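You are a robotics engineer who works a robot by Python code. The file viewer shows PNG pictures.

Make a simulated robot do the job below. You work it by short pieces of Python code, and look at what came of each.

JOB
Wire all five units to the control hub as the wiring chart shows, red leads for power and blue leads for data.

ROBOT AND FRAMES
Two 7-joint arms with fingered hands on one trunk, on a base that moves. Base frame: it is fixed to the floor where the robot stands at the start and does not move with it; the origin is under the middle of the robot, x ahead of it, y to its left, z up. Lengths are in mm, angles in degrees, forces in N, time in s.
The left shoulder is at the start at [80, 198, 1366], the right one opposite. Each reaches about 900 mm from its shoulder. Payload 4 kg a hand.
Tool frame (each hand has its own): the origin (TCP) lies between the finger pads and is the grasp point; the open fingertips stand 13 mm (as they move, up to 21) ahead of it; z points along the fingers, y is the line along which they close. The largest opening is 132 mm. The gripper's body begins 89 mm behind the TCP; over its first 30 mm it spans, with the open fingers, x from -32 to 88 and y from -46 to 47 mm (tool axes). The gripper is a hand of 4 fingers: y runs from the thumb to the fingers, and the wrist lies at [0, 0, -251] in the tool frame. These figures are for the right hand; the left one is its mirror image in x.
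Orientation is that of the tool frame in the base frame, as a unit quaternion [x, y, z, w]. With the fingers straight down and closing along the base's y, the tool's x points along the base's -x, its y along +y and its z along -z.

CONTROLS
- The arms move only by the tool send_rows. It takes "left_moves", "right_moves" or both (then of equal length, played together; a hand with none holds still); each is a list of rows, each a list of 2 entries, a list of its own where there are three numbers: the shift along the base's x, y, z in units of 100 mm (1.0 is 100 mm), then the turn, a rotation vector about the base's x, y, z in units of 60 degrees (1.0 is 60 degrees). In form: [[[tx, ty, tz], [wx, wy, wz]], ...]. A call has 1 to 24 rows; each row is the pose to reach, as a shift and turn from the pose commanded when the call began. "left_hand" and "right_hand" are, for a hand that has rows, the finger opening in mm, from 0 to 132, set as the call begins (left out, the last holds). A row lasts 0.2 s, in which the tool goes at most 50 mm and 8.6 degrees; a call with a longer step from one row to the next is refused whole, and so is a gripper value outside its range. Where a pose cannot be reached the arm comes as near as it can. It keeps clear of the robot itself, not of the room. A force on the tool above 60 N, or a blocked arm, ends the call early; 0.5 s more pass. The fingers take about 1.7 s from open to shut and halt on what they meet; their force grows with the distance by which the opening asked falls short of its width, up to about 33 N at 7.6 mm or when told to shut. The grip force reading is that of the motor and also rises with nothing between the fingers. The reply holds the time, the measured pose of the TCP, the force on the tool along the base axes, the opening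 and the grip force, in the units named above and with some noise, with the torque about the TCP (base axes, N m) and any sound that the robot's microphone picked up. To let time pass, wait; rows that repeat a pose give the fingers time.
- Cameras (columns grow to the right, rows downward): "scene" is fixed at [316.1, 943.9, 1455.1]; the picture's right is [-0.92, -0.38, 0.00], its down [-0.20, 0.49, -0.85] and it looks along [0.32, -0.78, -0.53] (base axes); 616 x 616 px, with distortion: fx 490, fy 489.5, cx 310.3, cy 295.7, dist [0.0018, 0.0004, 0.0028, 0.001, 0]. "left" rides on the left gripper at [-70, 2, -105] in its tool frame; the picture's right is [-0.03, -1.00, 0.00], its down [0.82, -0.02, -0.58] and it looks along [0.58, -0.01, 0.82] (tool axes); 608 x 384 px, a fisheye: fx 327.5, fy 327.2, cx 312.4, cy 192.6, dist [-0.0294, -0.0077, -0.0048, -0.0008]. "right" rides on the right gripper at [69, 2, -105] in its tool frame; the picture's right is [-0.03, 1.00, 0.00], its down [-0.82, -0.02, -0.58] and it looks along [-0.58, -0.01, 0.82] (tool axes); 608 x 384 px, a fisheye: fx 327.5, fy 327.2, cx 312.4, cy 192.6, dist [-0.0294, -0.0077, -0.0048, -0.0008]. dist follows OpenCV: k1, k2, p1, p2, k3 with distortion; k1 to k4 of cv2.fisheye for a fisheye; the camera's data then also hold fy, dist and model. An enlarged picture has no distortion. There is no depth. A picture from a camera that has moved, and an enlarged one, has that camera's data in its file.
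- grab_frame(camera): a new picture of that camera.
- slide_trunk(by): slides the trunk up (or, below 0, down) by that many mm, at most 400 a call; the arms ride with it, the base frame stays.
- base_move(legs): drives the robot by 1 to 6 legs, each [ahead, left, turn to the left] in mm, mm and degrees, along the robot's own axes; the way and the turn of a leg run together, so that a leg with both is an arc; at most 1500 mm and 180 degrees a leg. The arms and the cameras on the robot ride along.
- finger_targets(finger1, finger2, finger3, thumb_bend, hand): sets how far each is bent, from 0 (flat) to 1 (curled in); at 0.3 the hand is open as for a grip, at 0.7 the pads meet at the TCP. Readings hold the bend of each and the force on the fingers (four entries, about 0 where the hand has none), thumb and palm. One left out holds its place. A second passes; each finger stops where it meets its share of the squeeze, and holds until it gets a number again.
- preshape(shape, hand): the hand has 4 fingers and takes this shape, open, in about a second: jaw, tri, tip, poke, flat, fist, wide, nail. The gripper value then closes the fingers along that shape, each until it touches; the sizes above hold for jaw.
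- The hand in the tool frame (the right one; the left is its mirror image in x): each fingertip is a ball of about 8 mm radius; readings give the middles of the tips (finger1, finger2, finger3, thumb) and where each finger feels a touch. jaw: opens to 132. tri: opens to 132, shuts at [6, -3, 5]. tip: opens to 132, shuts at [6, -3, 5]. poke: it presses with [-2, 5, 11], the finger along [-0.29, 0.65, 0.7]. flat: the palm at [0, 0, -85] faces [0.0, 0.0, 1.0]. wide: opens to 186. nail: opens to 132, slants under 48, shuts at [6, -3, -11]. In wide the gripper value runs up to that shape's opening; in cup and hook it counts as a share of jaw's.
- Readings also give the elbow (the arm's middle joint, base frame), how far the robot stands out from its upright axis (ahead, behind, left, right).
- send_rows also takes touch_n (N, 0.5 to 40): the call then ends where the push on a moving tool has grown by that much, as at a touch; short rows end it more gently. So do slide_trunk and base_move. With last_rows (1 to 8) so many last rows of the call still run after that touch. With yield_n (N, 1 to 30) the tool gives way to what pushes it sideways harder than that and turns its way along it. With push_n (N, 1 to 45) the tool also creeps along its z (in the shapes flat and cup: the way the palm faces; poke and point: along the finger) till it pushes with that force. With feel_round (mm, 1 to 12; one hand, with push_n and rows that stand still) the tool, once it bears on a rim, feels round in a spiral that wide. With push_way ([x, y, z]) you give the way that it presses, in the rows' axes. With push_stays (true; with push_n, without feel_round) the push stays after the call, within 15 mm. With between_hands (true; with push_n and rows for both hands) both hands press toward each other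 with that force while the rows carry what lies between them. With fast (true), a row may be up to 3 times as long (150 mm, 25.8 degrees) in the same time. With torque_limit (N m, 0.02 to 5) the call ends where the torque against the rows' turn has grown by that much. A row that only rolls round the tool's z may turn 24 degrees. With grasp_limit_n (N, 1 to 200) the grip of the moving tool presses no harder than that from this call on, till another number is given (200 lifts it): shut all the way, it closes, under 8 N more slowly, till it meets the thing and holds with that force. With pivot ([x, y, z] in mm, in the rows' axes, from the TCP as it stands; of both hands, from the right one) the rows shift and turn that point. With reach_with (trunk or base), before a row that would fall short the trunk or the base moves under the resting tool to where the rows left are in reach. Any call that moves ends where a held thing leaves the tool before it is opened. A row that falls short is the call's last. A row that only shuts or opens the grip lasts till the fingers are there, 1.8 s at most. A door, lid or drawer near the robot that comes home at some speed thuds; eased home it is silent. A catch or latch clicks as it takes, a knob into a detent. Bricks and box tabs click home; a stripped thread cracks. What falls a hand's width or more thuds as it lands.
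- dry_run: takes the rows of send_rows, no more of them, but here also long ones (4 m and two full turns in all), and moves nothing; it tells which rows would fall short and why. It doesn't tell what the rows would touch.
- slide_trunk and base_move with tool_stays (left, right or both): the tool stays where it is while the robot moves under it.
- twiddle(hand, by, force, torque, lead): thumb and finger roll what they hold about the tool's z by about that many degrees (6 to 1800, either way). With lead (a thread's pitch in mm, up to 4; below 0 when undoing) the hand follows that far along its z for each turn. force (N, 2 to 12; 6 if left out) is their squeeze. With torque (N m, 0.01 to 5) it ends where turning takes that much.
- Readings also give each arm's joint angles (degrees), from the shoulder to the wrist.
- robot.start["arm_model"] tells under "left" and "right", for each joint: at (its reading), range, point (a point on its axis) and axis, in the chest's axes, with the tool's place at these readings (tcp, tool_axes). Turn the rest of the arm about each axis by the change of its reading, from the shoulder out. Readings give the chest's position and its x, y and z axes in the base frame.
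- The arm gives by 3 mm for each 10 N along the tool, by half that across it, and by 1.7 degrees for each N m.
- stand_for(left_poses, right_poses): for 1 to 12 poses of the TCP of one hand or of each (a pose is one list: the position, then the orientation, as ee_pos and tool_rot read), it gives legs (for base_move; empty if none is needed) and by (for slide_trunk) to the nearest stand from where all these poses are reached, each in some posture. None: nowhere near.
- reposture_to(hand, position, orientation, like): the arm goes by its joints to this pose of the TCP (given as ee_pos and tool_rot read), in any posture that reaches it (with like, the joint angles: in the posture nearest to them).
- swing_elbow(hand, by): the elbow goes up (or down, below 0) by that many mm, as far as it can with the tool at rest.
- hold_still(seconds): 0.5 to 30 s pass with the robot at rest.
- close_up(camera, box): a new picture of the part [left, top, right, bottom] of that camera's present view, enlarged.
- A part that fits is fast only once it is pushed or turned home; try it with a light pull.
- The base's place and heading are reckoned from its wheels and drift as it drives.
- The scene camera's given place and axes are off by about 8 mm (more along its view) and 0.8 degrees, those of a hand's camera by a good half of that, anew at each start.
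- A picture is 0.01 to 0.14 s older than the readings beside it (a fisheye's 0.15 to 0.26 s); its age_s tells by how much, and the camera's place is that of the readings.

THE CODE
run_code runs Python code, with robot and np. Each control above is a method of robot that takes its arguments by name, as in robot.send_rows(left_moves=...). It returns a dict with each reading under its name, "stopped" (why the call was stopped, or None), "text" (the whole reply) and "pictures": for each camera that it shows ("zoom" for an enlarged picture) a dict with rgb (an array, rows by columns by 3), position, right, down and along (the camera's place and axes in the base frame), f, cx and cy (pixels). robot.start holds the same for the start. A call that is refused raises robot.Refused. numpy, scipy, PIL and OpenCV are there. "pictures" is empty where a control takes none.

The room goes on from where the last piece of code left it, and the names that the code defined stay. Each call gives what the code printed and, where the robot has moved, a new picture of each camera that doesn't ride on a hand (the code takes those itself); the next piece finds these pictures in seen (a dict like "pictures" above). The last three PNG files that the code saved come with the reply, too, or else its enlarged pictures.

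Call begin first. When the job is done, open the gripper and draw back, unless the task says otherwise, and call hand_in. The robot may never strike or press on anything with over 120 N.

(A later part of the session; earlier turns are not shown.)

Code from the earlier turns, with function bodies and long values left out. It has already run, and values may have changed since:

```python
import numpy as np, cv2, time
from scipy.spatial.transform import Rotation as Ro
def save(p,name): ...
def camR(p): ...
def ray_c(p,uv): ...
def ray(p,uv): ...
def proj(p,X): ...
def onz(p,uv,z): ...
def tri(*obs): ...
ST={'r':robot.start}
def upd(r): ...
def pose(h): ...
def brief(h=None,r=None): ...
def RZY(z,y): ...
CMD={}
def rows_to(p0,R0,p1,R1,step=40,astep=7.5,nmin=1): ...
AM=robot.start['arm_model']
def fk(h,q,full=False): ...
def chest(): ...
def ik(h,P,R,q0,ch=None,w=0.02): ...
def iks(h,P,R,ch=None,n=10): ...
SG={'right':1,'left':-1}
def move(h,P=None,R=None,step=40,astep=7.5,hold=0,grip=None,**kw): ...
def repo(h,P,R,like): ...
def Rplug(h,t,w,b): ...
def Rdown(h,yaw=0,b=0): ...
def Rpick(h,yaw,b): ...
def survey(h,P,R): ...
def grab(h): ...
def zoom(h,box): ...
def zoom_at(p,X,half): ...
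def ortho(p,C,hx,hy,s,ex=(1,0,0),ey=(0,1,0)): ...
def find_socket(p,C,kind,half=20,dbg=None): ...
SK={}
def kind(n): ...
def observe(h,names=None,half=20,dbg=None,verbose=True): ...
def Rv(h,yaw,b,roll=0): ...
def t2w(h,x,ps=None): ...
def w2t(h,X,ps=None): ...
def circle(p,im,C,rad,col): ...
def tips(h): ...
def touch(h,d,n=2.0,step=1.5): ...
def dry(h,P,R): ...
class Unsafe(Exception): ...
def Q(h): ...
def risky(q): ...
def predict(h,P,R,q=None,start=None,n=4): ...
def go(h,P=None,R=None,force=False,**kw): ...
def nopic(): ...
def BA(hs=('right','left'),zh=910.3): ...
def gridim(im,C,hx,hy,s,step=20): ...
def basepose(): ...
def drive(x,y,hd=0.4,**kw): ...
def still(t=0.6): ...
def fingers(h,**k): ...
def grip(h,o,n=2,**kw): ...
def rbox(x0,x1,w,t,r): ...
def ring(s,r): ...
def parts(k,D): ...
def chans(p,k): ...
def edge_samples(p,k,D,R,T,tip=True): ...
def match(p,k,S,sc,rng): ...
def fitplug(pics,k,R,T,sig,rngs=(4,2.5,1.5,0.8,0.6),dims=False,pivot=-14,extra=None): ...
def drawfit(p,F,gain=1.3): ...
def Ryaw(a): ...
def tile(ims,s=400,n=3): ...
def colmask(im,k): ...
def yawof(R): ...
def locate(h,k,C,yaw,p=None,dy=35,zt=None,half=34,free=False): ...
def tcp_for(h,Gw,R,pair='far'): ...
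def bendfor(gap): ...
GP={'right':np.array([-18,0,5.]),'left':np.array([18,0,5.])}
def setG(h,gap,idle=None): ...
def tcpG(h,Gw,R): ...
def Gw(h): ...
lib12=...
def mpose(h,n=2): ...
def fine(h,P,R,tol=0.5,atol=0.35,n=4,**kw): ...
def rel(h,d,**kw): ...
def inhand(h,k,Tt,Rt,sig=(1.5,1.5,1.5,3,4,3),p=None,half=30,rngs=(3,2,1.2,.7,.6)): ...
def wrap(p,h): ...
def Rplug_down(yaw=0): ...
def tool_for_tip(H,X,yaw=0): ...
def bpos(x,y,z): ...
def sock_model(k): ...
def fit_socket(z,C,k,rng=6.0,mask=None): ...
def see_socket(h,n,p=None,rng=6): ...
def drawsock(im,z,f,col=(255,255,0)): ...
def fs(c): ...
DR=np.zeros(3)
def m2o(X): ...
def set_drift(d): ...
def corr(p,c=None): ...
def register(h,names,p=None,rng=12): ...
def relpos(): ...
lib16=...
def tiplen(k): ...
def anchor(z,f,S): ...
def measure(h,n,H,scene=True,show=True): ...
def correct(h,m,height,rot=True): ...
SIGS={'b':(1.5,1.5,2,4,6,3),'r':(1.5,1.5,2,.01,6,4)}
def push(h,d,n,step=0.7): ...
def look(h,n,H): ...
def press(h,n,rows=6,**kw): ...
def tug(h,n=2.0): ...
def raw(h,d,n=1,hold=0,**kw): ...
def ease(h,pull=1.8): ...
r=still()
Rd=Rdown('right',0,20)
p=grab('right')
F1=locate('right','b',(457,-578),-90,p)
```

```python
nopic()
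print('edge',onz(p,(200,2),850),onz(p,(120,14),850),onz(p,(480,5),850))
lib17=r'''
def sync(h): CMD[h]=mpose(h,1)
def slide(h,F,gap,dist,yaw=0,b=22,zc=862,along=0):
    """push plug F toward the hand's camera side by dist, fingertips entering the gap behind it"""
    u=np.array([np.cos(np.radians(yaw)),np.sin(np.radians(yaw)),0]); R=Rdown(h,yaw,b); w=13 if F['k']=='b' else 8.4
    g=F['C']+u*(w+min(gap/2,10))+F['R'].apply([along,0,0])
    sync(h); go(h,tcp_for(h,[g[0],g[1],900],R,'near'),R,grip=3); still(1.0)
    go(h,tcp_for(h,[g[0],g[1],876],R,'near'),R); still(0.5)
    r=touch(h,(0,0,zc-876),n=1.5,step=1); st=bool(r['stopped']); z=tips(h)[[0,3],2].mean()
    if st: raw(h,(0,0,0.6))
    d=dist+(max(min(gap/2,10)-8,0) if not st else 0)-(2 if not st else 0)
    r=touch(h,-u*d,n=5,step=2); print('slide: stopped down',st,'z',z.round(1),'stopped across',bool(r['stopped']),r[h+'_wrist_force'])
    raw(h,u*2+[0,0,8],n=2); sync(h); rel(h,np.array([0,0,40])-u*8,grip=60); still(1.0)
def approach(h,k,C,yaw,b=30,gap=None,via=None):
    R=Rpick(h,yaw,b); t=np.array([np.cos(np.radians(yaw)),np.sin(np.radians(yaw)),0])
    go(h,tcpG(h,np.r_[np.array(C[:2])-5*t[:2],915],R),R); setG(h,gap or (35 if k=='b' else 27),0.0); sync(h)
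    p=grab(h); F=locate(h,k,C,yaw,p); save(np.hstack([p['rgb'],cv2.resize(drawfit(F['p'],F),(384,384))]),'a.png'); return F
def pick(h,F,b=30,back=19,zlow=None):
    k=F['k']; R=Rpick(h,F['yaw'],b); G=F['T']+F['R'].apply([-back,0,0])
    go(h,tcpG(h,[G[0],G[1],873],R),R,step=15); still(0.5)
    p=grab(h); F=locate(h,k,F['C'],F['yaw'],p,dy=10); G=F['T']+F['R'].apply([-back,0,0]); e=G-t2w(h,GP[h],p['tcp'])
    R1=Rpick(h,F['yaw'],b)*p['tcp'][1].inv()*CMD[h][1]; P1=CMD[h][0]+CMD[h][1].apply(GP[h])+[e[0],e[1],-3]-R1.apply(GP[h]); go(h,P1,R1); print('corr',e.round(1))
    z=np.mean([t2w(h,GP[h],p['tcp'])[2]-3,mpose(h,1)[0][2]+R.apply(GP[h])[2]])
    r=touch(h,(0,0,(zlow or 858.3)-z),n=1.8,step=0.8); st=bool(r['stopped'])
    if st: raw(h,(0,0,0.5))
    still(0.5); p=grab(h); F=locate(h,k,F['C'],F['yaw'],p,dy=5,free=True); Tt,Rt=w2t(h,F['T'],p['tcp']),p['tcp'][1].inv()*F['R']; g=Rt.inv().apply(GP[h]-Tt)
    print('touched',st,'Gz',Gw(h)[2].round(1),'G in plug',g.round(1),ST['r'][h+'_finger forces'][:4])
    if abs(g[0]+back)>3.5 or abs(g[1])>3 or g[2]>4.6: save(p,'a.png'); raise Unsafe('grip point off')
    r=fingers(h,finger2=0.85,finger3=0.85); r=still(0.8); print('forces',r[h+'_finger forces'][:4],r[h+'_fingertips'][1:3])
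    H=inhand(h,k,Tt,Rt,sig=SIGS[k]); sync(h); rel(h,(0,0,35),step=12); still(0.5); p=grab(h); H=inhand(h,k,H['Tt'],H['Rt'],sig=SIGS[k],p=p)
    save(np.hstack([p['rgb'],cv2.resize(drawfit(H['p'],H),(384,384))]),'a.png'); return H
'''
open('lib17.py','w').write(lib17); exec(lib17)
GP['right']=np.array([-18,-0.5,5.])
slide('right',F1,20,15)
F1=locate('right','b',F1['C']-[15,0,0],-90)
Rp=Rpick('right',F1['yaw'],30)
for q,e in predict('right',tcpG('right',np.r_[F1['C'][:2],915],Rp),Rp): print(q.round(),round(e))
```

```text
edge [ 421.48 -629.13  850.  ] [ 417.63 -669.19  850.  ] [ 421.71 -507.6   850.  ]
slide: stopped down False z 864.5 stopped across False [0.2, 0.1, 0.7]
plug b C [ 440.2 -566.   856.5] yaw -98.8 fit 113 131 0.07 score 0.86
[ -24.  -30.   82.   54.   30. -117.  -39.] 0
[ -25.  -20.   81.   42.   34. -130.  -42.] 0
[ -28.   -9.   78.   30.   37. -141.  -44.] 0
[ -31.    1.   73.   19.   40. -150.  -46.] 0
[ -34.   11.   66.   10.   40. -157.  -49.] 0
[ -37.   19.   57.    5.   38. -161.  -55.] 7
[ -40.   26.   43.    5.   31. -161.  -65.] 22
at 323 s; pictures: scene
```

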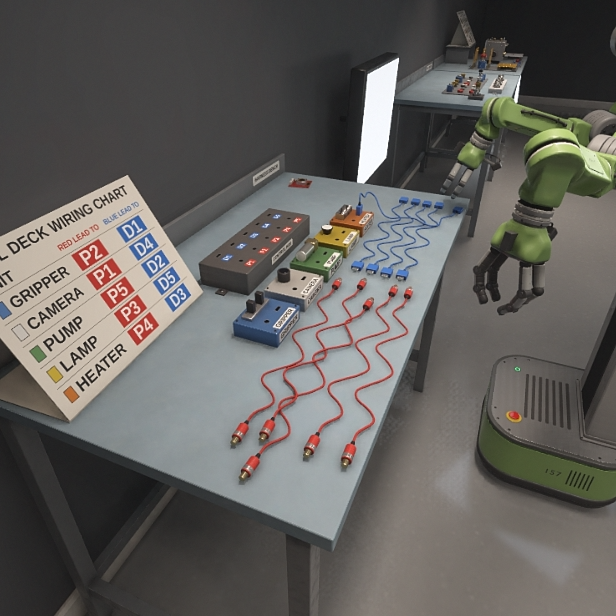

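```python
nopic()
lib18=r'''
def stand_cost(h,poses,bx,by,q0,cz=None):
    ch=(np.array([bx+1,by+1,cz or ST['r']['chest position'][2]]),np.eye(3)); c=0; qs=[]; q=q0
    for P,R in poses:
        best=None
        for s in (q,np.array([0,-10,70,50,20,-100,-60.]),np.array([0,-10,70,50,-10,-100,-140.]),np.array([-20,-20,70,50,80,-90,30.])):
            qq,e=ik(h,P,R,s,ch,w=np.array([.002,.002,.05,.002,.002,.002,.002])*1.0) if False else ik(h,P,R,np.r_[s[:2],min(s[2]+8,82),s[3:]],ch)
            if e<1: best=qq; break
        if best is None: return 1e9,qs
        q=best; qs.append(q); rg=np.array(AM[h]['range']); m=np.minimum(q-rg[:,0],rg[:,1]-q)
        c+=np.sum(np.clip(np.array([20,20,5,22,25,25,20])-m,0,None)**2)/10+np.clip(-q[1]-(22 if q[0]>-18 else 35),0,None)**2/5+np.clip(50+q[5],0,None)**2/20+np.clip(40-q[2],0,None)**2/50
    return c,qs
def best_stand(h,poses,xs,ys):
    b=basepose(); out=[]
    for x in xs:
        for y in ys:
            c,qs=stand_cost(h,poses,x,y,Q(h)); out.append((c+np.hypot(x-b[0],y-b[1])/60,x,y,qs))
    out.sort(key=lambda o:o[0])
    for o in out[:2]: print(round(o[0],1),o[1],o[2],[q.round().astype(int).tolist() for q in o[3]])
    return out[0]
'''
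open('lib18.py','w').write(lib18); exec(lib18)
t0=time.time()
o=best_stand('right',[(tcpG('right',np.r_[F1['C'][:2],z],Rp),Rp) for z in (915,860)],[-100,-40,20],[-360,-290,-220,-150,-80]); print(time.time()-t0)
Ri=Rdown('right',0,31)
o2=best_stand('right',[(tcpG('right',SK['D3']+[0,0,z],Ri),Ri) for z in (80,20)],[100,150,200],[-120,-50,20,90])
```

```text
4.8 -40 -220 [[-8, -8, 63, 32, -12, -129, -122], [-8, -3, 56, 25, -15, -121, -119]]
5.0 -40 -290 [[-17, -3, 59, 31, 0, -143, -108], [-17, 2, 52, 24, -5, -133, -107]]
1.7262287139892578
7.3 200 -120 [[-29, 27, 43, 31, 11, -89, -35], [-29, 28, 38, 27, 6, -78, -36]]
8.3 200 -50 [[-22, 17, 52, 36, 15, -91, -41], [-22, 17, 48, 31, 11, -80, -44]]
at 323 s; pictures: none, as the robot has not moved
```

```python
nopic()
go('right',(480,-560,990),Rdown('right',-10,10))
drive(-40,-220)
F1=approach('right','b',F1['C'],F1['yaw']); brief('right')
```

```text
base [-39.4, -223.1, 1.3] None
plug b C [ 442.8 -568.3  856.5] yaw -98.8 fit 149 149 0.05 score 0.92
right t 332.9 pos [440.2, -567.5, 936.8] z [-0.137, -0.858, -0.495] y [-0.988, 0.154, 0.005] F [-0.6, 0.8, 0.6] T [0.01, 0.01, 0.04] open 181.6 gf 0.1 ff [0.1, 0.1, 0.0, 0.0, 0.0, 0.0] J [-7.6, -7.6, 60.5, 33.9, -11.1, -130.3, -121.1] stop None
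at 333 s; pictures: scene, a.png
```

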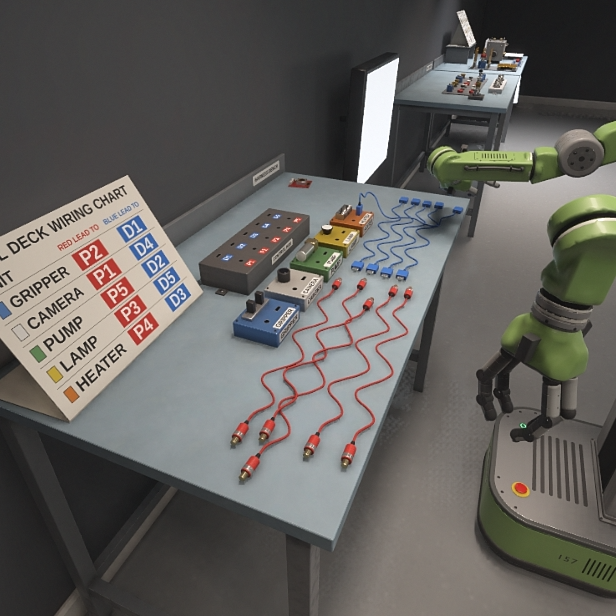

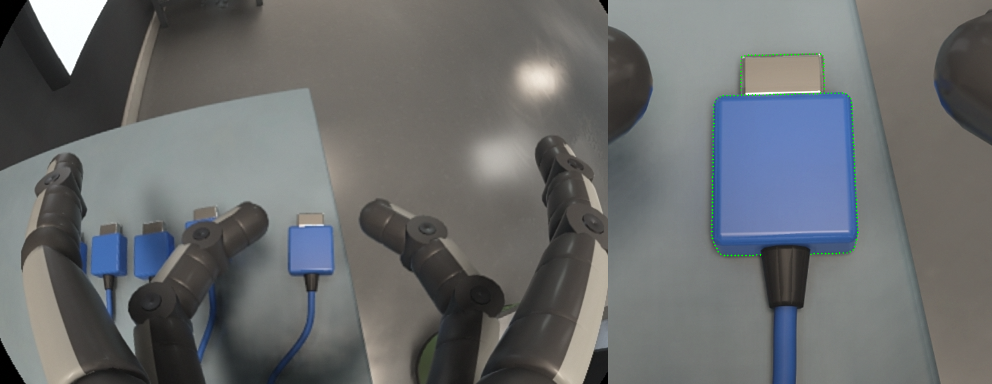

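```python
nopic()
H=pick('right',F1)
```

```text
plug b C [ 444.8 -568.4  856.5] yaw -98.8 fit 149 149 0.03 score 0.93
corr [  1.5   0.9 -13.6]
plug b C [ 442.4 -568.1  857.2] yaw -98.9 fit 149 149 0.01 score 0.94
touched True Gz 858.0 G in plug [-20.3   0.9   2.3] [0.1, 0.0, 1.6, 0.0]
forces [0.1, 8.7, 11.2, 0.1] [[-17.9, 8.5, 0.2], [-18.8, -27.4, 7.3]]
inhand G@ [-22.2   2.5   3.5] b 11.0 side 3.6 dx [ 0.5 -1.  -2.3 11.  16.9 -5.4  0. ] fit 34 37 0.02
inhand G@ [-22.    1.2   3.7] b 11.5 side 3.3 dx [-0.2  1.4 -0.2  1.8 -0.4  0.3  0. ] fit 35 40 0.02
at 344 s; pictures: scene, a.png
```

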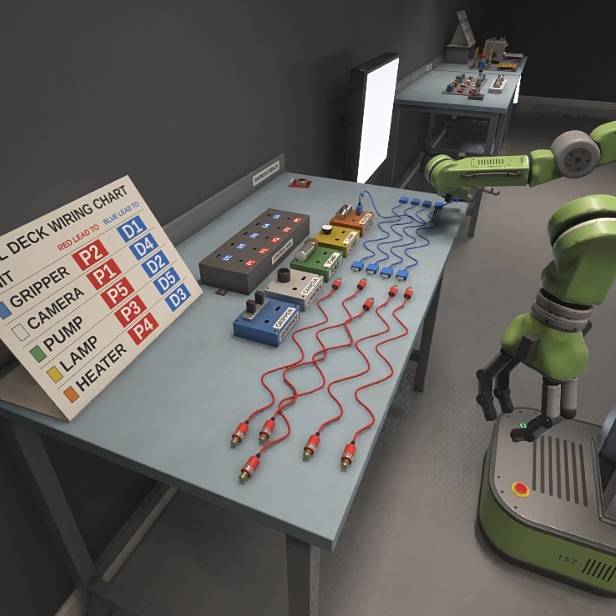

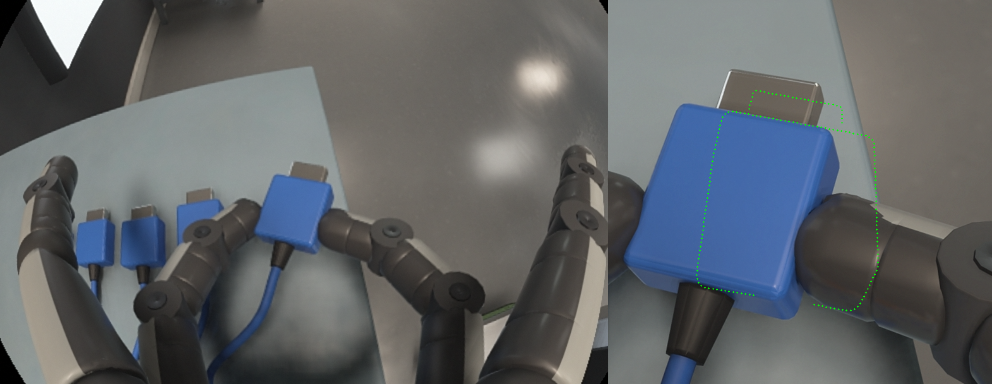

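```python
nopic()
rel('right',(-8,0,-22),step=10); r=touch('right',(0,0,-12),n=1.5,step=0.8); print(r['stopped'],Gw('right')); raw('right',(0,0,1))
fingers('right',finger2=0.58,finger3=0.56); sync('right'); rel('right',(0,0,25),step=10); setG('right',35); sync('right')
p=grab('right'); F1=locate('right','b',(445,-568),-95,p); save(np.hstack([p['rgb'],cv2.resize(drawfit(F1['p'],F1),(384,384))]),'a.png')
lib17=lib17.replace("""    if st: raw(h,(0,0,0.5))
    still(0.5); p=grab(h); F=""","""    if st: raw(h,(0,0,0.8))
    for i in range(5):
        r=still(0.5)
        if max(r[h+'_finger forces'][:4])<0.25 and not any(r.get(h+'_touch') or []): break
        raw(h,(0,0,0.7))
    p=grab(h); F=""").replace("zlow or 858.3","zlow or 858.8")
open('lib17.py','w').write(lib17); exec(lib17)
```

```text
None [ 436.65 -563.12  860.29]
plug b C [ 440.6 -568.   856.5] yaw -116.9 fit 114 148 0.06 score 0.92
at 353 s; pictures: scene, a.png
```

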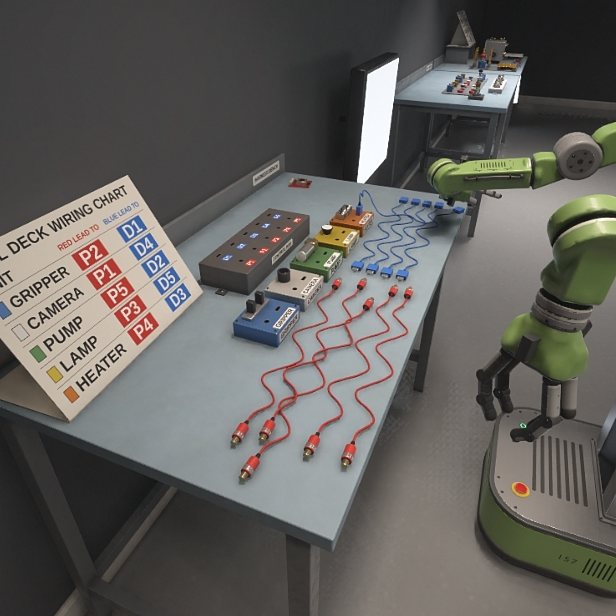

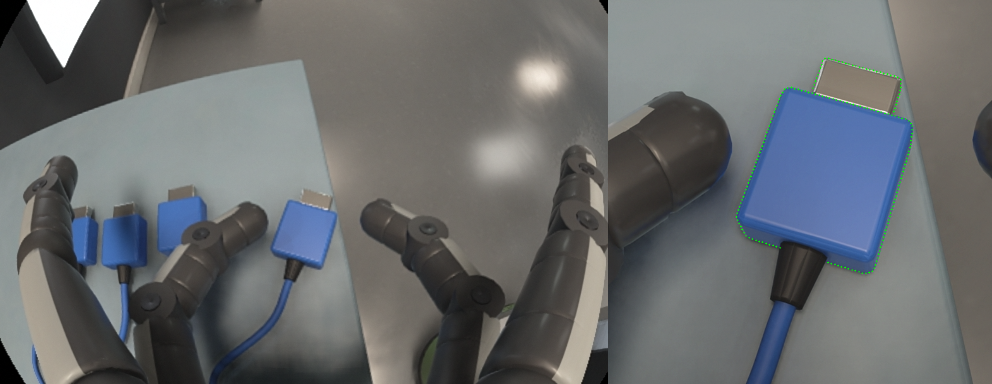

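```python
nopic()
lib19=r'''
def relocate(h,F,C2,yaw2,b=72,lift=6,back=14,flip=False,via=None):
    k=F['k']; fl=180 if flip else 0; R=Rpick(h,F['yaw']+fl,b); G=F['T']+F['R'].apply([-back,0,0])
    sync(h); go(h,tcpG(h,[G[0],G[1],905],R),R); setG(h,36 if k=='b' else 27,0.0); sync(h)
    go(h,tcpG(h,[G[0],G[1],880],R),R); still(0.5)
    p=grab(h); F=locate(h,k,F['C'],F['yaw'],p,dy=10); G=F['T']+F['R'].apply([-back,0,0]); e=G-t2w(h,GP[h],p['tcp']); rel(h,[e[0],e[1],-8]); still(0.5)
    r=touch(h,(0,0,859.8-Gw(h)[2]),n=1.8,step=0.8)
    if r['stopped']: raw(h,(0,0,0.8))
    for i in range(4):
        r=still(0.5)
        if max(r[h+'_finger forces'][:4])<0.25: break
        raw(h,(0,0,0.7))
    z=Gw(h)[2]; print('Gz',z.round(1))
    if z>863.5: save(grab(h),'a.png'); raise Unsafe('too high')
    fingers(h,finger2=0.8,finger3=0.8); r=still(0.5); print(r[h+'_finger forces'][:4],r[h+'_fingertips'][1:3]); sync(h)
    rel(h,(0,0,lift),step=10); R2=Ryaw(yaw2-F['yaw'])*R; t=Ryaw(yaw2).apply([14-back,0,0])
    for v in via or []: go(h,tcpG(h,v,R),R,step=20)
    go(h,tcpG(h,[C2[0]+t[0],C2[1]+t[1],z+lift],R2),R2,step=15,astep=5); still(0.5)
    r=touch(h,(0,0,-lift+0.5),n=1.8,step=max(1,lift/20))
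    if r['stopped']: raw(h,(0,0,0.8))
    setG(h,38 if k=='b' else 29); sync(h); rel(h,(0,0,40),step=15); still(0.5)
    p=grab(h); F=locate(h,k,C2,yaw2,p); save(np.hstack([p['rgb'],cv2.resize(drawfit(F['p'],F),(384,384))]),'a.png'); return F
'''
open('lib19.py','w').write(lib19); exec(lib19)
rel('right',(0,0,30))
F1=relocate('right',F1,(442,-560),-88); brief('right')
```

```text
plug b C [ 439.7 -568.   856.5] yaw -117.0 fit 127 127 0.02 score 0.88
Gz 862.6
[0.0, 10.9, 10.9, 0.0] [[-18.1, 18.0, 3.6], [-17.7, -18.1, 4.0]]
plug b C [ 444.7 -562.5  856.5] yaw -107.2 fit 128 128 0.1 score 0.86
right t 374.6 pos [443.4, -576.6, 913.3] z [0.016, -0.31, -0.951] y [-0.999, -0.033, -0.006] F [-0.9, 0.4, 0.4] T [0.01, -0.01, 0.0] open 188.6 gf 0.1 ff [0.0, 0.0, 0.1, 0.0, 0.0, 0.0] J [12.8, -19.5, 72.4, 49.2, 23.3, -120.0, -155.5] stop None
at 375 s; pictures: scene, a.png
```

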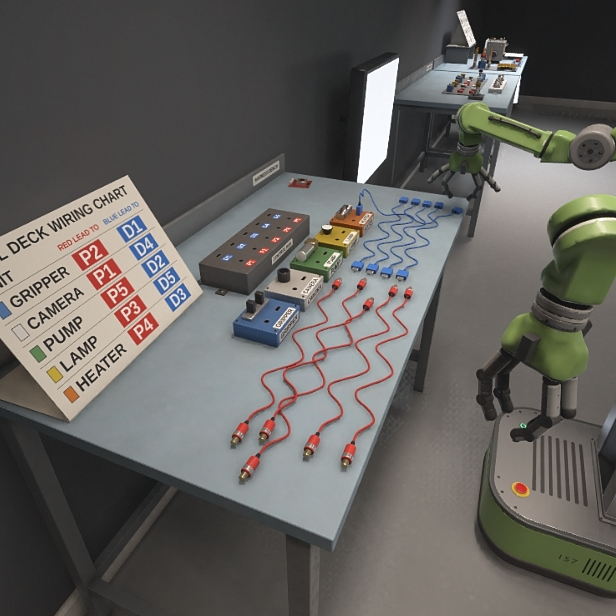

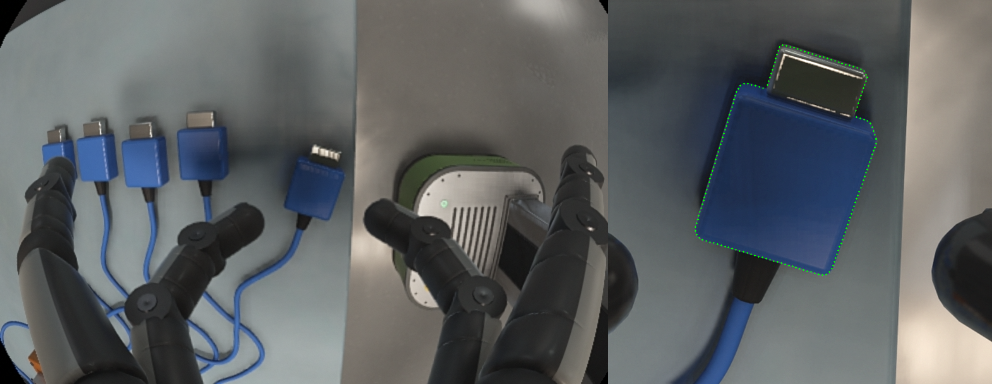

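```python
nopic()
rel('right',(0,0,25))
F1=approach('right','b',F1['C'],F1['yaw'],gap=34); brief('right')
H=pick('right',F1)
```

```text
plug b C [ 445.2 -561.7  856.5] yaw -107.1 fit 148 148 0.02 score 0.95
right t 379.1 pos [443.1, -561.5, 933.5] z [-0.257, -0.827, -0.5] y [-0.955, 0.296, 0.002] F [-0.7, 0.8, -0.6] T [0.03, -0.03, 0.01] open 186.7 gf 0.2 ff [0.0, 0.1, 0.0, 0.1, 0.0, 0.0] J [-6.6, 2.7, 55.8, 25.2, -2.9, -138.1, -108.7] stop None
plug b C [ 445.5 -561.6  856.5] yaw -107.2 fit 149 149 0.08 score 0.92
corr [ -1.4   1.4 -15.4]
plug b C [ 444.7 -563.1  857.4] yaw -107.2 fit 149 149 0.01 score 0.93
touched False Gz 860.2 G in plug [-20.9   1.    3.5] [0.0, 0.1, 0.0, 0.0]
forces [0.1, 9.9, 9.9, 0.0] [[-17.9, 18.7, 3.5], [-17.8, -19.3, 4.1]]
inhand G@ [-20.3  -0.1   3.2] b 28.9 side 0.8 dx [-0.6  1.   0.2  0.  -0.4 -0.8  0. ] fit 106 106 0.01
inhand G@ [-20.3  -0.1   3.3] b 29.4 side 0.8 dx [ 0.1  0.  -0.  -0.  -0.5  0.   0. ] fit 105 105 0.01
at 389 s; pictures: scene, a.png
```

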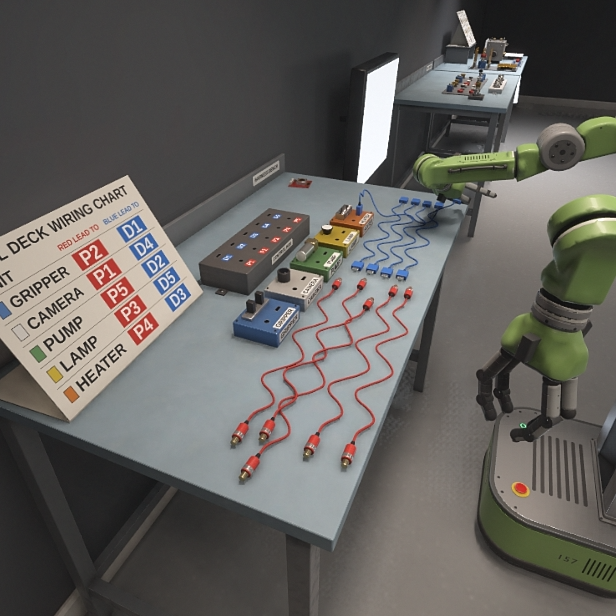

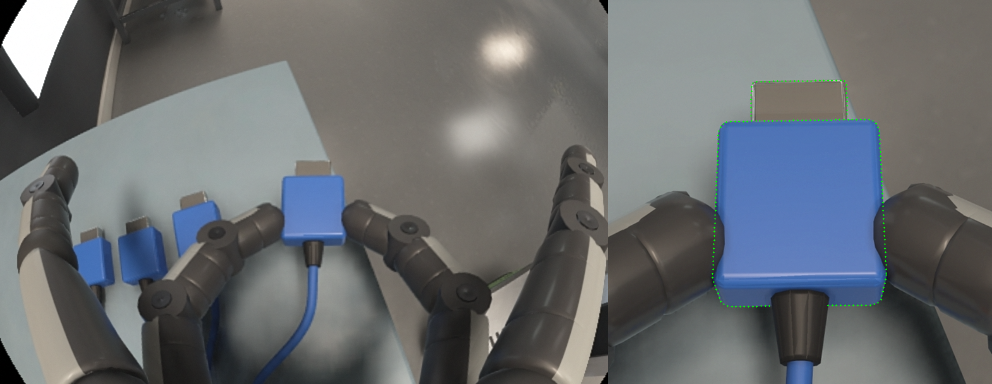

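```python
nopic()
go('left',bpos(150,680,950),Rdown('left',75,10)); brief('left')
rel('right',(30,30,100),step=25)
Ri=Rdown('right',0,30)
go('right',tcpG('right',(600,-380,1040),Ri),Ri); brief('right')
drive(190,-100); still()
p=grab('right'); H=inhand('right','b',H['Tt'],H['Rt'],sig=SIGS['b'],p=p); save(p,'a.png'); brief('right')
```

```text
left t 390.3 pos [111.2, 458.6, 947.0] z [0.048, 0.167, -0.985] y [0.965, -0.261, 0.003] F [0.4, 0.8, -0.6] T [0.0, -0.01, 0.01] open 24.0 gf 0.0 ff [0.0, 0.0, 0.1, 0.0, 0.1, 0.1] J [80.3, -9.8, 75.8, 38.6, 40.1, -116.2, -57.5] stop None
right t 396.3 pos [582.7, -379.6, 1034.0] z [0.495, -0.004, -0.869] y [-0.004, 1.0, -0.007] F [-0.4, -1.0, 0.8] T [-0.02, 0.02, -0.03] open 186.7 gf 10.0 ff [0.0, 9.7, 9.7, 0.0, 0.0, 0.0] J [-4.0, -16.2, 85.7, 44.2, 28.6, -101.2, -54.1] stop None
base [185.3, -101.8, 1.6] None
inhand G@ [-20.4  -0.    3.4] b 32.7 side 0.4 dx [ 0.3 -0.  -0.   0.2 -3.3  0.4  0. ] fit 105 105 0.01
right t 399.6 pos [811.3, -253.1, 1032.5] z [0.495, -0.001, -0.869] y [-0.011, 1.0, -0.007] F [1.1, -0.2, -0.5] T [0.01, 0.01, 0.01] open 186.7 gf 9.6 ff [0.0, 9.7, 9.7, 0.0, 0.0, 0.0] J [-4.0, -16.3, 85.8, 44.2, 28.6, -101.3, -54.2] stop None
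at 400 s; pictures: scene, a.png
```

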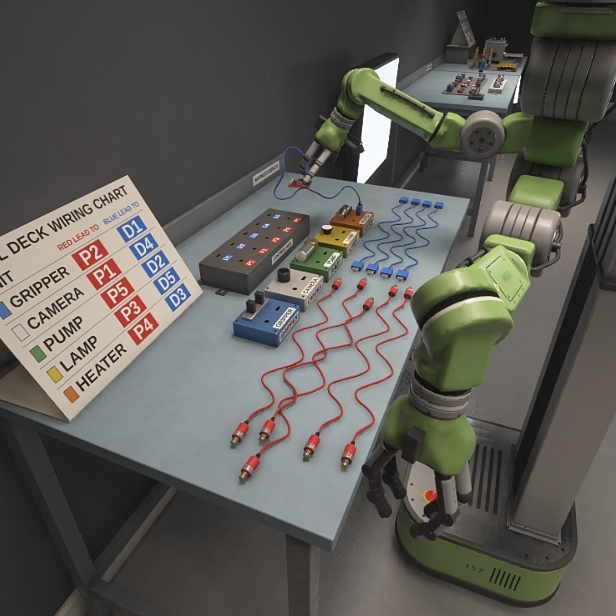

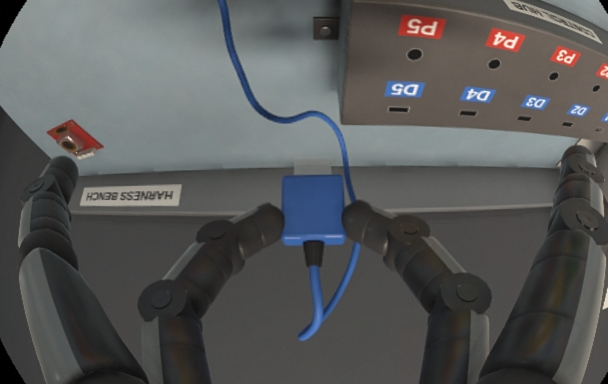

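```python
nopic()
lib20=r'''
def near_names(n,m=5):
    return sorted([k for k in SK if k not in DONE],key=lambda k:np.linalg.norm(SK[k]-SK[n]))[:m]
def tool_for_tip(H,X,yaw=0):
    if H['k']=='b': R=Rplug_down(yaw+DR[2])*H['Rt'].inv()
    else:
        h=H['p']['cam']; t=H['Rt'].apply([1,0,0]); R=Rdown(h,yaw,np.degrees(np.arctan2(t[0]*SG[h],t[2]))); v=R.apply(t); R=Ro.from_rotvec(np.cross(v,[0,0,-1]))*R
    return np.array(X,float)-R.apply(H['Tt']+H['Rt'].apply([tiplen(H['k']),0,0])),R
def hover(h,n,H,yaw=0,high=55):
    u=np.array([np.cos(np.radians(yaw)),np.sin(np.radians(yaw)),0])
    P,R=tool_for_tip(H,SK[n]-15*u+[0,0,high],yaw); sync(h); go(h,P,R,step=25); still(); p=grab(h); H=inhand(h,H['k'],H['Tt'],H['Rt'],sig=SIGS[H['k']],p=p)
    register(h,near_names(n,4),p,14); s=grab('scene'); zs=zoom_at(s,SK[n]+[0,0,30],170)
    save(np.hstack([p['rgb'],cv2.resize(zs['rgb'],(384,384),interpolation=cv2.INTER_AREA)]),'a.png'); return H
def align(h,n,H,yaw=0,scene=True,tol=0.35):
    P,R=tool_for_tip(H,SK[n]+[0,0,9],yaw); sync(h); go(h,P,R,step=12)
    m=measure(h,n,H,scene)
    for i in range(5):
        if m is None: raise Unsafe('no view')
        if np.abs(m['tip'][:2]).max()>7: raise Unsafe('far off')
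        if i and np.abs(m['tip'][:2]).max()<tol and np.abs(m['w']).max()<1.2: break
        rot=np.abs(m['w']).max()>0.8
        correct(h,m,7.0,rot=rot); rel(h,(0,0,-2.5)); m=measure(h,n,m['H'],scene)
    return m
def enter(h,n,m,scene=True):
    for i in range(4):
        r=touch(h,(0,0,-m['tip'][2]-5.5),n=2.5,step=0.6); print('down',bool(r['stopped']),r[h+'_wrist_force'])
        r=press(h,3,4); m=measure(h,n,m['H'],scene)
        if m is None: raise Unsafe('no view')
        if m['tip'][2]<-1.2 and np.abs(m['tip'][:2]).max()<0.75: return m
        raw(h,(0,0,4),n=2); m=measure(h,n,m['H'],scene); sync(h); correct(h,m,4.0,rot=np.abs(m['w']).max()>1); rel(h,(0,0,-2)); m=measure(h,n,m['H'],scene)
    raise Unsafe('not in')
def seat(h,n,m,scene=True,fs=(8,13,15)):
    H=m['H']; snap=False
    for f in fs:
        dx=np.zeros(3)
        if m: dx=np.clip(np.array([-m['w'][1],m['w'][0],0])*0.35,-1,1)
        r=upd(robot.send_rows(**{h+'_moves':[[(dx/100).tolist(),[0,0,0]]]*8},push_n=f,push_way=[0,0,-1])); CMD.pop(h,None)
        s=[l for l in r['text'].split('\n') if 'heard' in l]; print('press',f,r[h+'_wrist_force'],s,r['stopped'])
        if any('snap' in l or 'click' in l for l in s): snap=True; break
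        m=measure(h,n,H,scene)
        if m:
            H=m['H']
            if np.abs(m['w']).max()>7: raise Unsafe('tilting')
    H=look(h,n,H)
    if not snap: raise Unsafe('no snap')
    DONE.add(n); return H
def ease(h,pull=1.2):
    out=[]
    for i in range(10):
        r=still(0.5); F=r[h+'_mean force']; out.append((F[2],float(pose(h)[0][2])))
        if F[2]<-pull: break
        raw(h,(0,0,float(np.clip((F[2]+pull+.6)*0.5,0.8,4))))
    print('ease',out); return out
def release(h,n,H,yaw=0):
    o=ease(h); H=look(h,n,H)
    if o[-1][0]>-1: raise Unsafe('not fast')
    setG(h,42 if H['k']=='b' else 32); sync(h); u=np.array([np.cos(np.radians(yaw)),np.sin(np.radians(yaw)),0])
    for d in (-25*u+[0,0,30],-25*u+[0,0,70]):
        r=touch(h,d,n=3,step=5)
        if r['stopped']: save(grab(h),'a.png'); raise Unsafe('snag '+str(r[h+'_wrist_force']))
    still(0.5); p=grab(h); zs=zoom_at(grab('scene'),SK[n]+[0,0,30],230); save(np.hstack([p['rgb'],cv2.resize(zs['rgb'],(384,384),interpolation=cv2.INTER_AREA)]),'a.png')
'''
open('lib20.py','w').write(lib20); exec(lib20); DONE={'heatD'}
register('right',['D5','P5','P4','D4'],p,14)
H=hover('right','D3',H); brief('right')
```

```text
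drift [2.73 1.7  0.11] ['D5', 'P5', 'P4', 'D4'] res 0.09
inhand G@ [-20.4  -0.1   3.2] b 33.5 side 0.4 dx [ 0.1  0.   0.2  0.  -0.8 -0.   0. ] fit 105 105 0.02
drift [2.65 1.31 0.22] ['D3', 'D2', 'D4'] res 0.54
right t 403.7 pos [876.9, -50.3, 988.8] z [0.538, -0.006, -0.843] y [-0.004, 1.0, -0.009] F [0.6, 0.1, -0.8] T [0.01, 0.02, 0.01] open 186.7 gf 9.4 ff [0.0, 9.6, 9.7, 0.1, 0.1, 0.1] J [-26.0, 17.4, 58.2, 24.9, 9.1, -84.9, -37.1] stop None
at 404 s; pictures: scene, a.png
```

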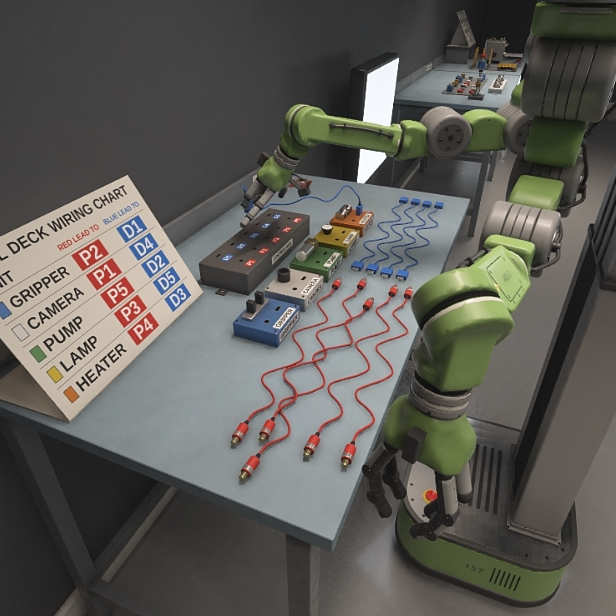

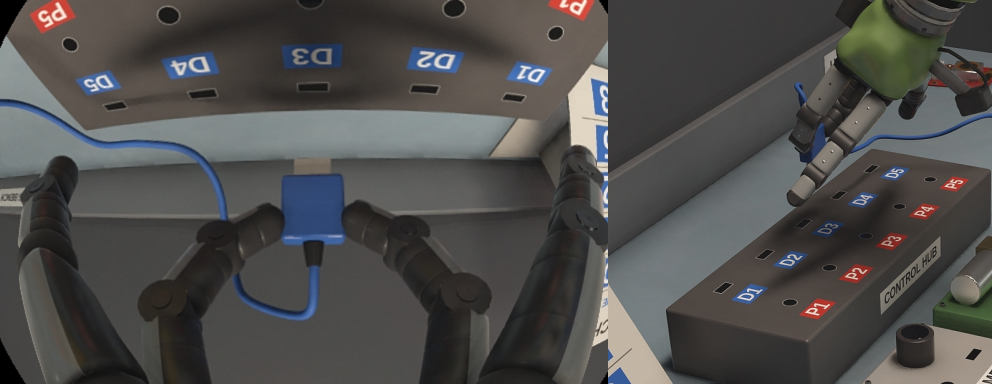

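```python
nopic()
m=align('right','D3',H)
```

```text
inhand G@ [-20.6  -0.1   3.2] b 32.2 side 0.4 dx [ 0.1  0.  -0.   0.1  1.3  0.   0. ] fit 105 105 0.02
scene: socket hidden None
tip [ 2.09 -2.07  8.28] own only [ 2.09 -2.07  8.28] tilt [ 0.2 -1.2 -0. ] sock 48 -0.3 None edges [105] 105 slide 0.0
inhand G@ [-20.7  -0.1   3.1] b 31.0 side 0.4 dx [ 0.   0.   0.1 -0.1  1.1  0.   0. ] fit 105 106 0.02
scene: socket hidden None
tip [ 0.36 -0.84  5.33] own only [ 0.36 -0.84  5.33] tilt [-0.3 -1.4  0. ] sock 48 -0.1 None edges [106] 105 slide 0.0
inhand G@ [-20.7  -0.1   3.1] b 30.9 side 0.4 dx [ 0.   0.  -0.  -0.1  0.1 -0.   0. ] fit 105 106 0.02
scene: socket hidden None
tip [-1.01  0.43  4.93] own only [-1.01  0.43  4.93] tilt [ 0.3 -0.1  0. ] sock 48 -0.3 None edges [106] 105 slide 0.0
inhand G@ [-20.7  -0.1   3.1] b 31.1 side 0.4 dx [ 0.  -0.  -0.   0.  -0.2  0.   0. ] fit 104 106 0.02
scene: socket hidden None
tip [0.04 0.47 4.67] own only [0.04 0.47 4.67] tilt [0.3 0.  0.1] sock 48 -0.2 None edges [106] 104 slide 0.0
inhand G@ [-20.7  -0.1   3.1] b 31.2 side 0.4 dx [ 0.  -0.  -0.   0.1 -0.1  0.1  0. ] fit 104 106 0.02
scene: socket hidden None
tip [-0.8  -0.09  4.54] own only [-0.8  -0.09  4.54] tilt [ 0.2  0.1 -0. ] sock 48 -0.1 None edges [106] 104 slide 0.0
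inhand G@ [-20.7  -0.1   3.1] b 31.1 side 0.4 dx [-0.   0.   0.  -0.1  0.1 -0.   0. ] fit 104 106 0.02
scene: socket hidden None
tip [ 0.21 -0.02  4.76] own only [ 0.21 -0.02  4.76] tilt [0.3 0.1 0. ] sock 48 -0.3 None edges [106] 104 slide 0.0
at 415 s; pictures: scene, a.png
```

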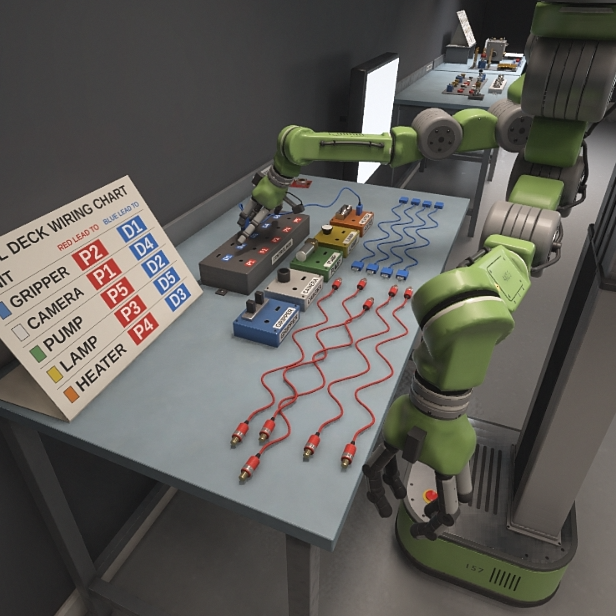

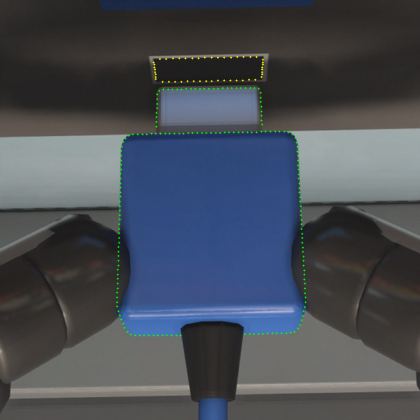

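```python
nopic()
lib16=lib16.replace("else: print('scene: socket hidden',fs and fs['n'])","else: pics.append(zs)").replace("if fs and fs['n']>=18:","if fs and fs['n']>=30 and len(n)>2:")
open('lib16.py','w').write(lib16); exec(lib16)
m=measure('right','D3',m['H'])
```

```text
inhand G@ [-20.7  -0.1   3.1] b 31.1 side 0.4 dx [-0.  -0.   0.   0.1 -0.   0.   0. ] fit 104 106 0.02
tip [-1.41  0.11  5.16] own only [ 0.15 -0.    4.87] tilt [0.5 3.3 0.7] sock 48 -0.3 None edges [105, 78] 175 slide -0.4
at 415 s; pictures: scene, a.png
```

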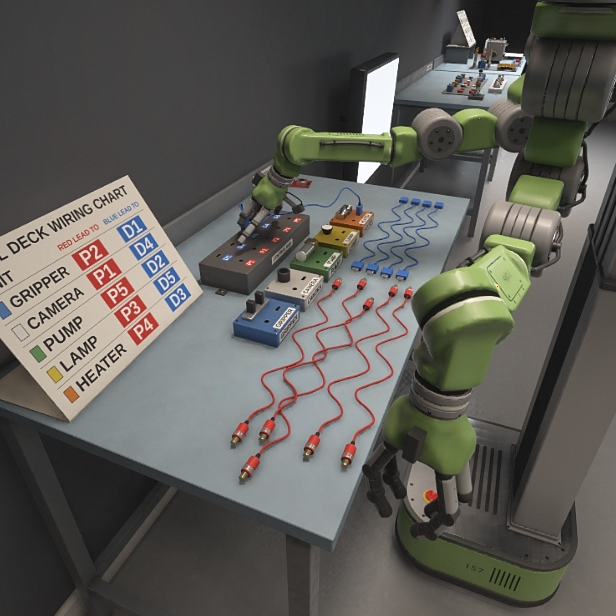

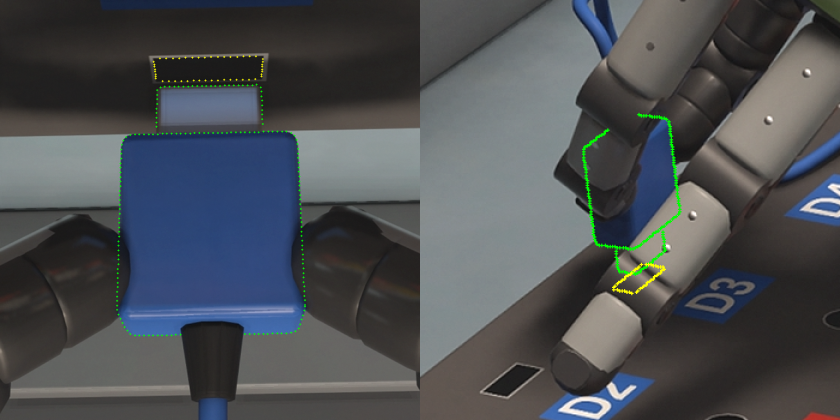

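```python
nopic()
lib21=r'''
def finger_lines(h):
    out=[]
    for t in np.array(ST['r'][h+'_fingertips'],float):
        s=np.sign(t[1]); y=abs(t[1]); x=18*np.sign(t[0])
        if y>85: L=[(y,t[2]),(y-13,t[2]-19),(y-33,t[2]-45),(36,-95)]
        else: L=[(y,t[2]),(y+17,-12),(y*.5+43,-45),(36,-95)]
        out.append(np.array([[x,s*a,b] for a,b in L]))
    return out
def finger_mask(h,z,ps,ref,rad=10.5):
    mk=np.zeros(z['rgb'].shape[:2],np.uint8); D=np.linalg.norm(ref-z['position'])
    for L in finger_lines(h):
        W=t2w(h,L,ps)
        if np.linalg.norm(W[1]-z['position'])>D+3: continue
        u=proj(z,W).round().astype(int); w=int(2*rad*z['f']/D)
        for a,b in zip(u[:-1],u[1:]): cv2.line(mk,tuple(map(int,a)),tuple(map(int,b)),1,w)
    return mk
'''
open('lib21.py','w').write(lib21); exec(lib21)
lib16=lib16.replace("        else: pics.append(zs)\n","        else: pics.append(zs)\n        pics[-1]['mask']=finger_mask(h,pics[-1],(p['tcp'][0]+S-f['P'],p['tcp'][1]),T+[0,0,14])\n")
lib16=lib16.replace("    if len(ims)>1: ims[1]=","    if len(ims)>1: cv2.drawContours(ims[1],cv2.findContours(pics[1]['mask'],cv2.RETR_LIST,cv2.CHAIN_APPROX_NONE)[0],-1,(255,0,255),1); ims[1]=")
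open('lib16.py','w').write(lib16); exec(lib16)
m=measure('right','D3',m['H'])
```

```text
inhand G@ [-20.6  -0.1   3.2] b 31.8 side 0.4 dx [ 0.  -0.1  0.9  0.6  2.4  0.2  0. ] fit 103 105 0.02
tip [-1.4   0.12  5.14] own only [-0.1   0.01  4.86] tilt [0.5 3.3 0.9] sock 48 -0.2 None edges [104, 39] 138 slide -0.3
at 416 s; pictures: scene, a.png
```

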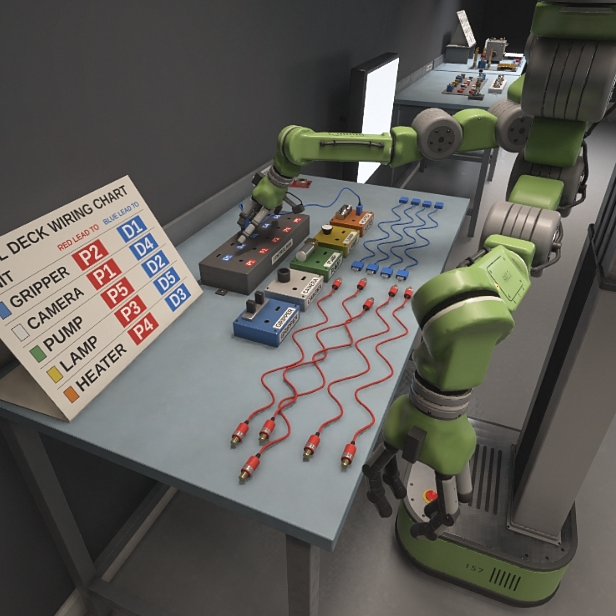

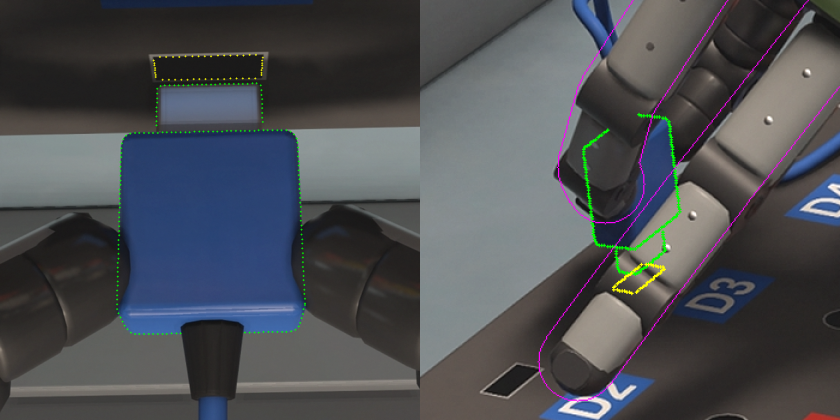

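```python
nopic()
lib20=lib20.replace("""    P,R=tool_for_tip(H,SK[n]+[0,0,9],yaw); sync(h); go(h,P,R,step=12)
    m=""","""    if first: P,R=tool_for_tip(H,SK[n]+[0,0,9],yaw); sync(h); go(h,P,R,step=12)
    m=""").replace("scene=True,tol=0.35):","scene=True,tol=0.4,first=True):")
open('lib20.py','w').write(lib20); exec(lib20)
QUIET=[True]
lib12=lib12.replace("    print('inhand G@'","    if not (QUIET[0] and quiet): print('inhand G@'").replace("rngs=(3,2,1.2,.7,.6)):","rngs=(3,2,1.2,.7,.6),quiet=False):"); open('lib12.py','w').write(lib12); exec(lib12)
lib16=lib16.replace("sig=SIGS[k],p=p)","sig=SIGS[k],p=p,quiet=True)"); open('lib16.py','w').write(lib16); exec(lib16)
m=align('right','D3',m['H'],first=False)
m=enter('right','D3',m)
H=seat('right','D3',m)
```

```text
Traceback (most recent call last):
  File "code62", line 10, in <module>
    m=align('right','D3',m['H'],first=False)
TypeError: 'NoneType' object is not subscriptable
at 416 s; pictures: scene
```

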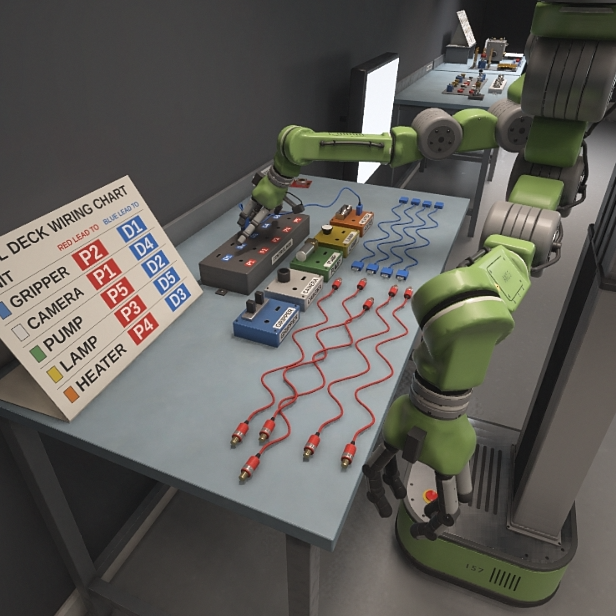

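```python
nopic()
lib12=lib12.replace("round(F['med'],2)); return F","round(F['med'],2))\n    return F"); open('lib12.py','w').write(lib12); exec(lib12)
m=align('right','D3',m['H'],first=False)
m=enter('right','D3',m)
H=seat('right','D3',m)
```

```text
tip [-1.49  0.14  5.16] own only [-0.09  0.02  4.86] tilt [0.6 3.4 1. ] sock 48 -0.3 None edges [104, 39] 139 slide -0.3
tip [-1.09 -0.74  4.62] own only [ 0.25 -0.86  4.21] tilt [-0.5 -0.  -0.8] sock 48 -0.3 None edges [104, 48] 151 slide -0.8
tip [1.34 1.12 4.72] own only [4.04 0.93 3.52] tilt [-0.5  0.2 -0.8] sock 48 -0.3 None edges [104, 44] 148 slide -2.5
tip [-0.24 -0.52  4.14] own only [ 3.18 -0.65  2.67] tilt [-0.6  0.2 -1.1] sock 48 -0.3 None edges [104, 42] 146 slide -3.0
tip [ 0.28 -0.67  4.43] own only [ 0.86 -0.71  4.37] tilt [-0.1 -0.1 -0.1] sock 48 -0.1 None edges [104, 55] 158 slide -0.1
tip [0.02 0.03 4.6 ] own only [ 2.34 -0.06  3.71] tilt [-0. -0. -0.] sock 48 -0.2 None edges [104, 51] 154 slide -1.8
down True [-0.4, 0.3, 1.1]
press 3 None [ 0.2  0.2 -0.4] [-0.9, -0.4, 3.1] [0.0, 10.3, 10.5, 0.0] []
tip [-0.3   0.55 -1.55] own only [ 2.39  0.48 -2.57] tilt [-0.1 -0.8  0. ] sock 28 -0.1 17 edges [104, 48] 149 slide -2.3
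press 8 [-0.3, -1.2, 7.3] [] None
tip [-0.27  0.29 -3.61] own only [ 1.79  0.23 -4.36] tilt [-0.2  0.9  0. ] sock 31 -0.1 21 edges [100, 51] 149 slide -1.7
press 13 [-2.0, -0.9, 12.3] [] None
tip [-0.15  0.28 -5.08] own only [ 1.29  0.18 -5.68] tilt [-0.5 -1.1 -0.1] sock 33 -0.3 21 edges [104, 62] 165 slide -1.6
press 15 [-3.3, -1.6, 14.9] ['heard: snap'] None
inhand G@ [-18.   -0.7   2.9] b 36.5 side 0.2 dx [-0.5  0.3  0.2 -0.1 -2.  -0.4  0. ] fit 97 100 0.02
shoulder above top [-0.4 -1.4 -1.6]
at 436 s; pictures: scene, a.png
```

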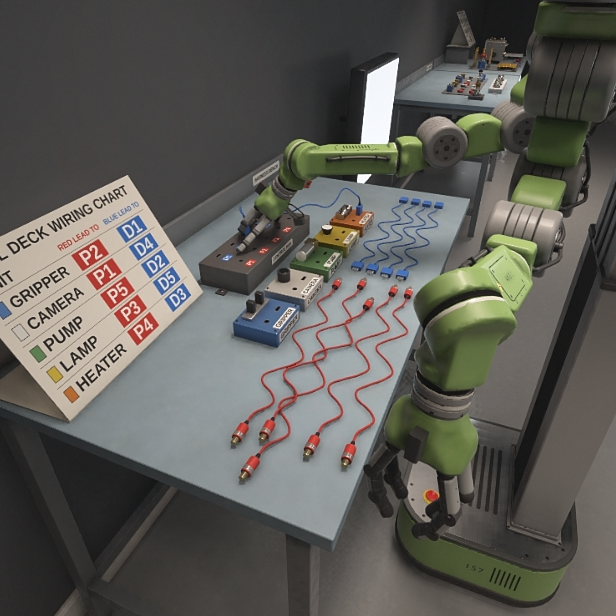

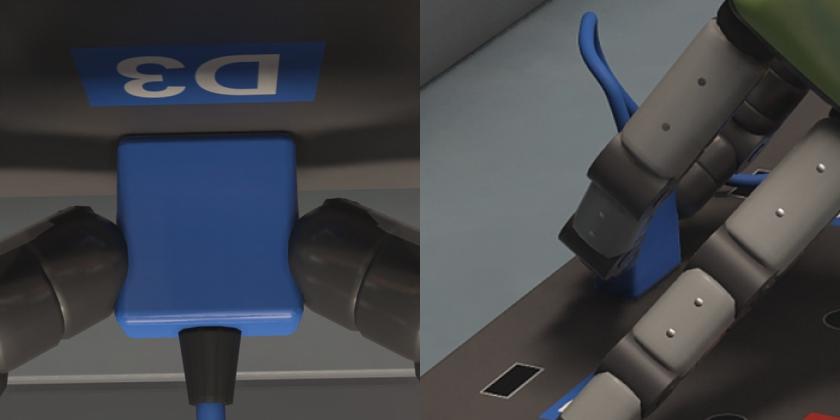

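```python
nopic()
release('right','D3',H)
```

```text
ease [(14.46, 921.1), (10.12, 921.2), (4.74, 922.6), (1.28, 922.3), (-0.76, 923.0), (-2.3, 923.3)]
inhand G@ [-20.1  -0.3   3.6] b 36.0 side 0.5 dx [ 2.1 -0.4 -0.7 -0.1  0.5 -0.3  0. ] fit 97 101 0.02
shoulder above top [-0.3 -0.  -0.6]
at 449 s; pictures: scene, a.png
```

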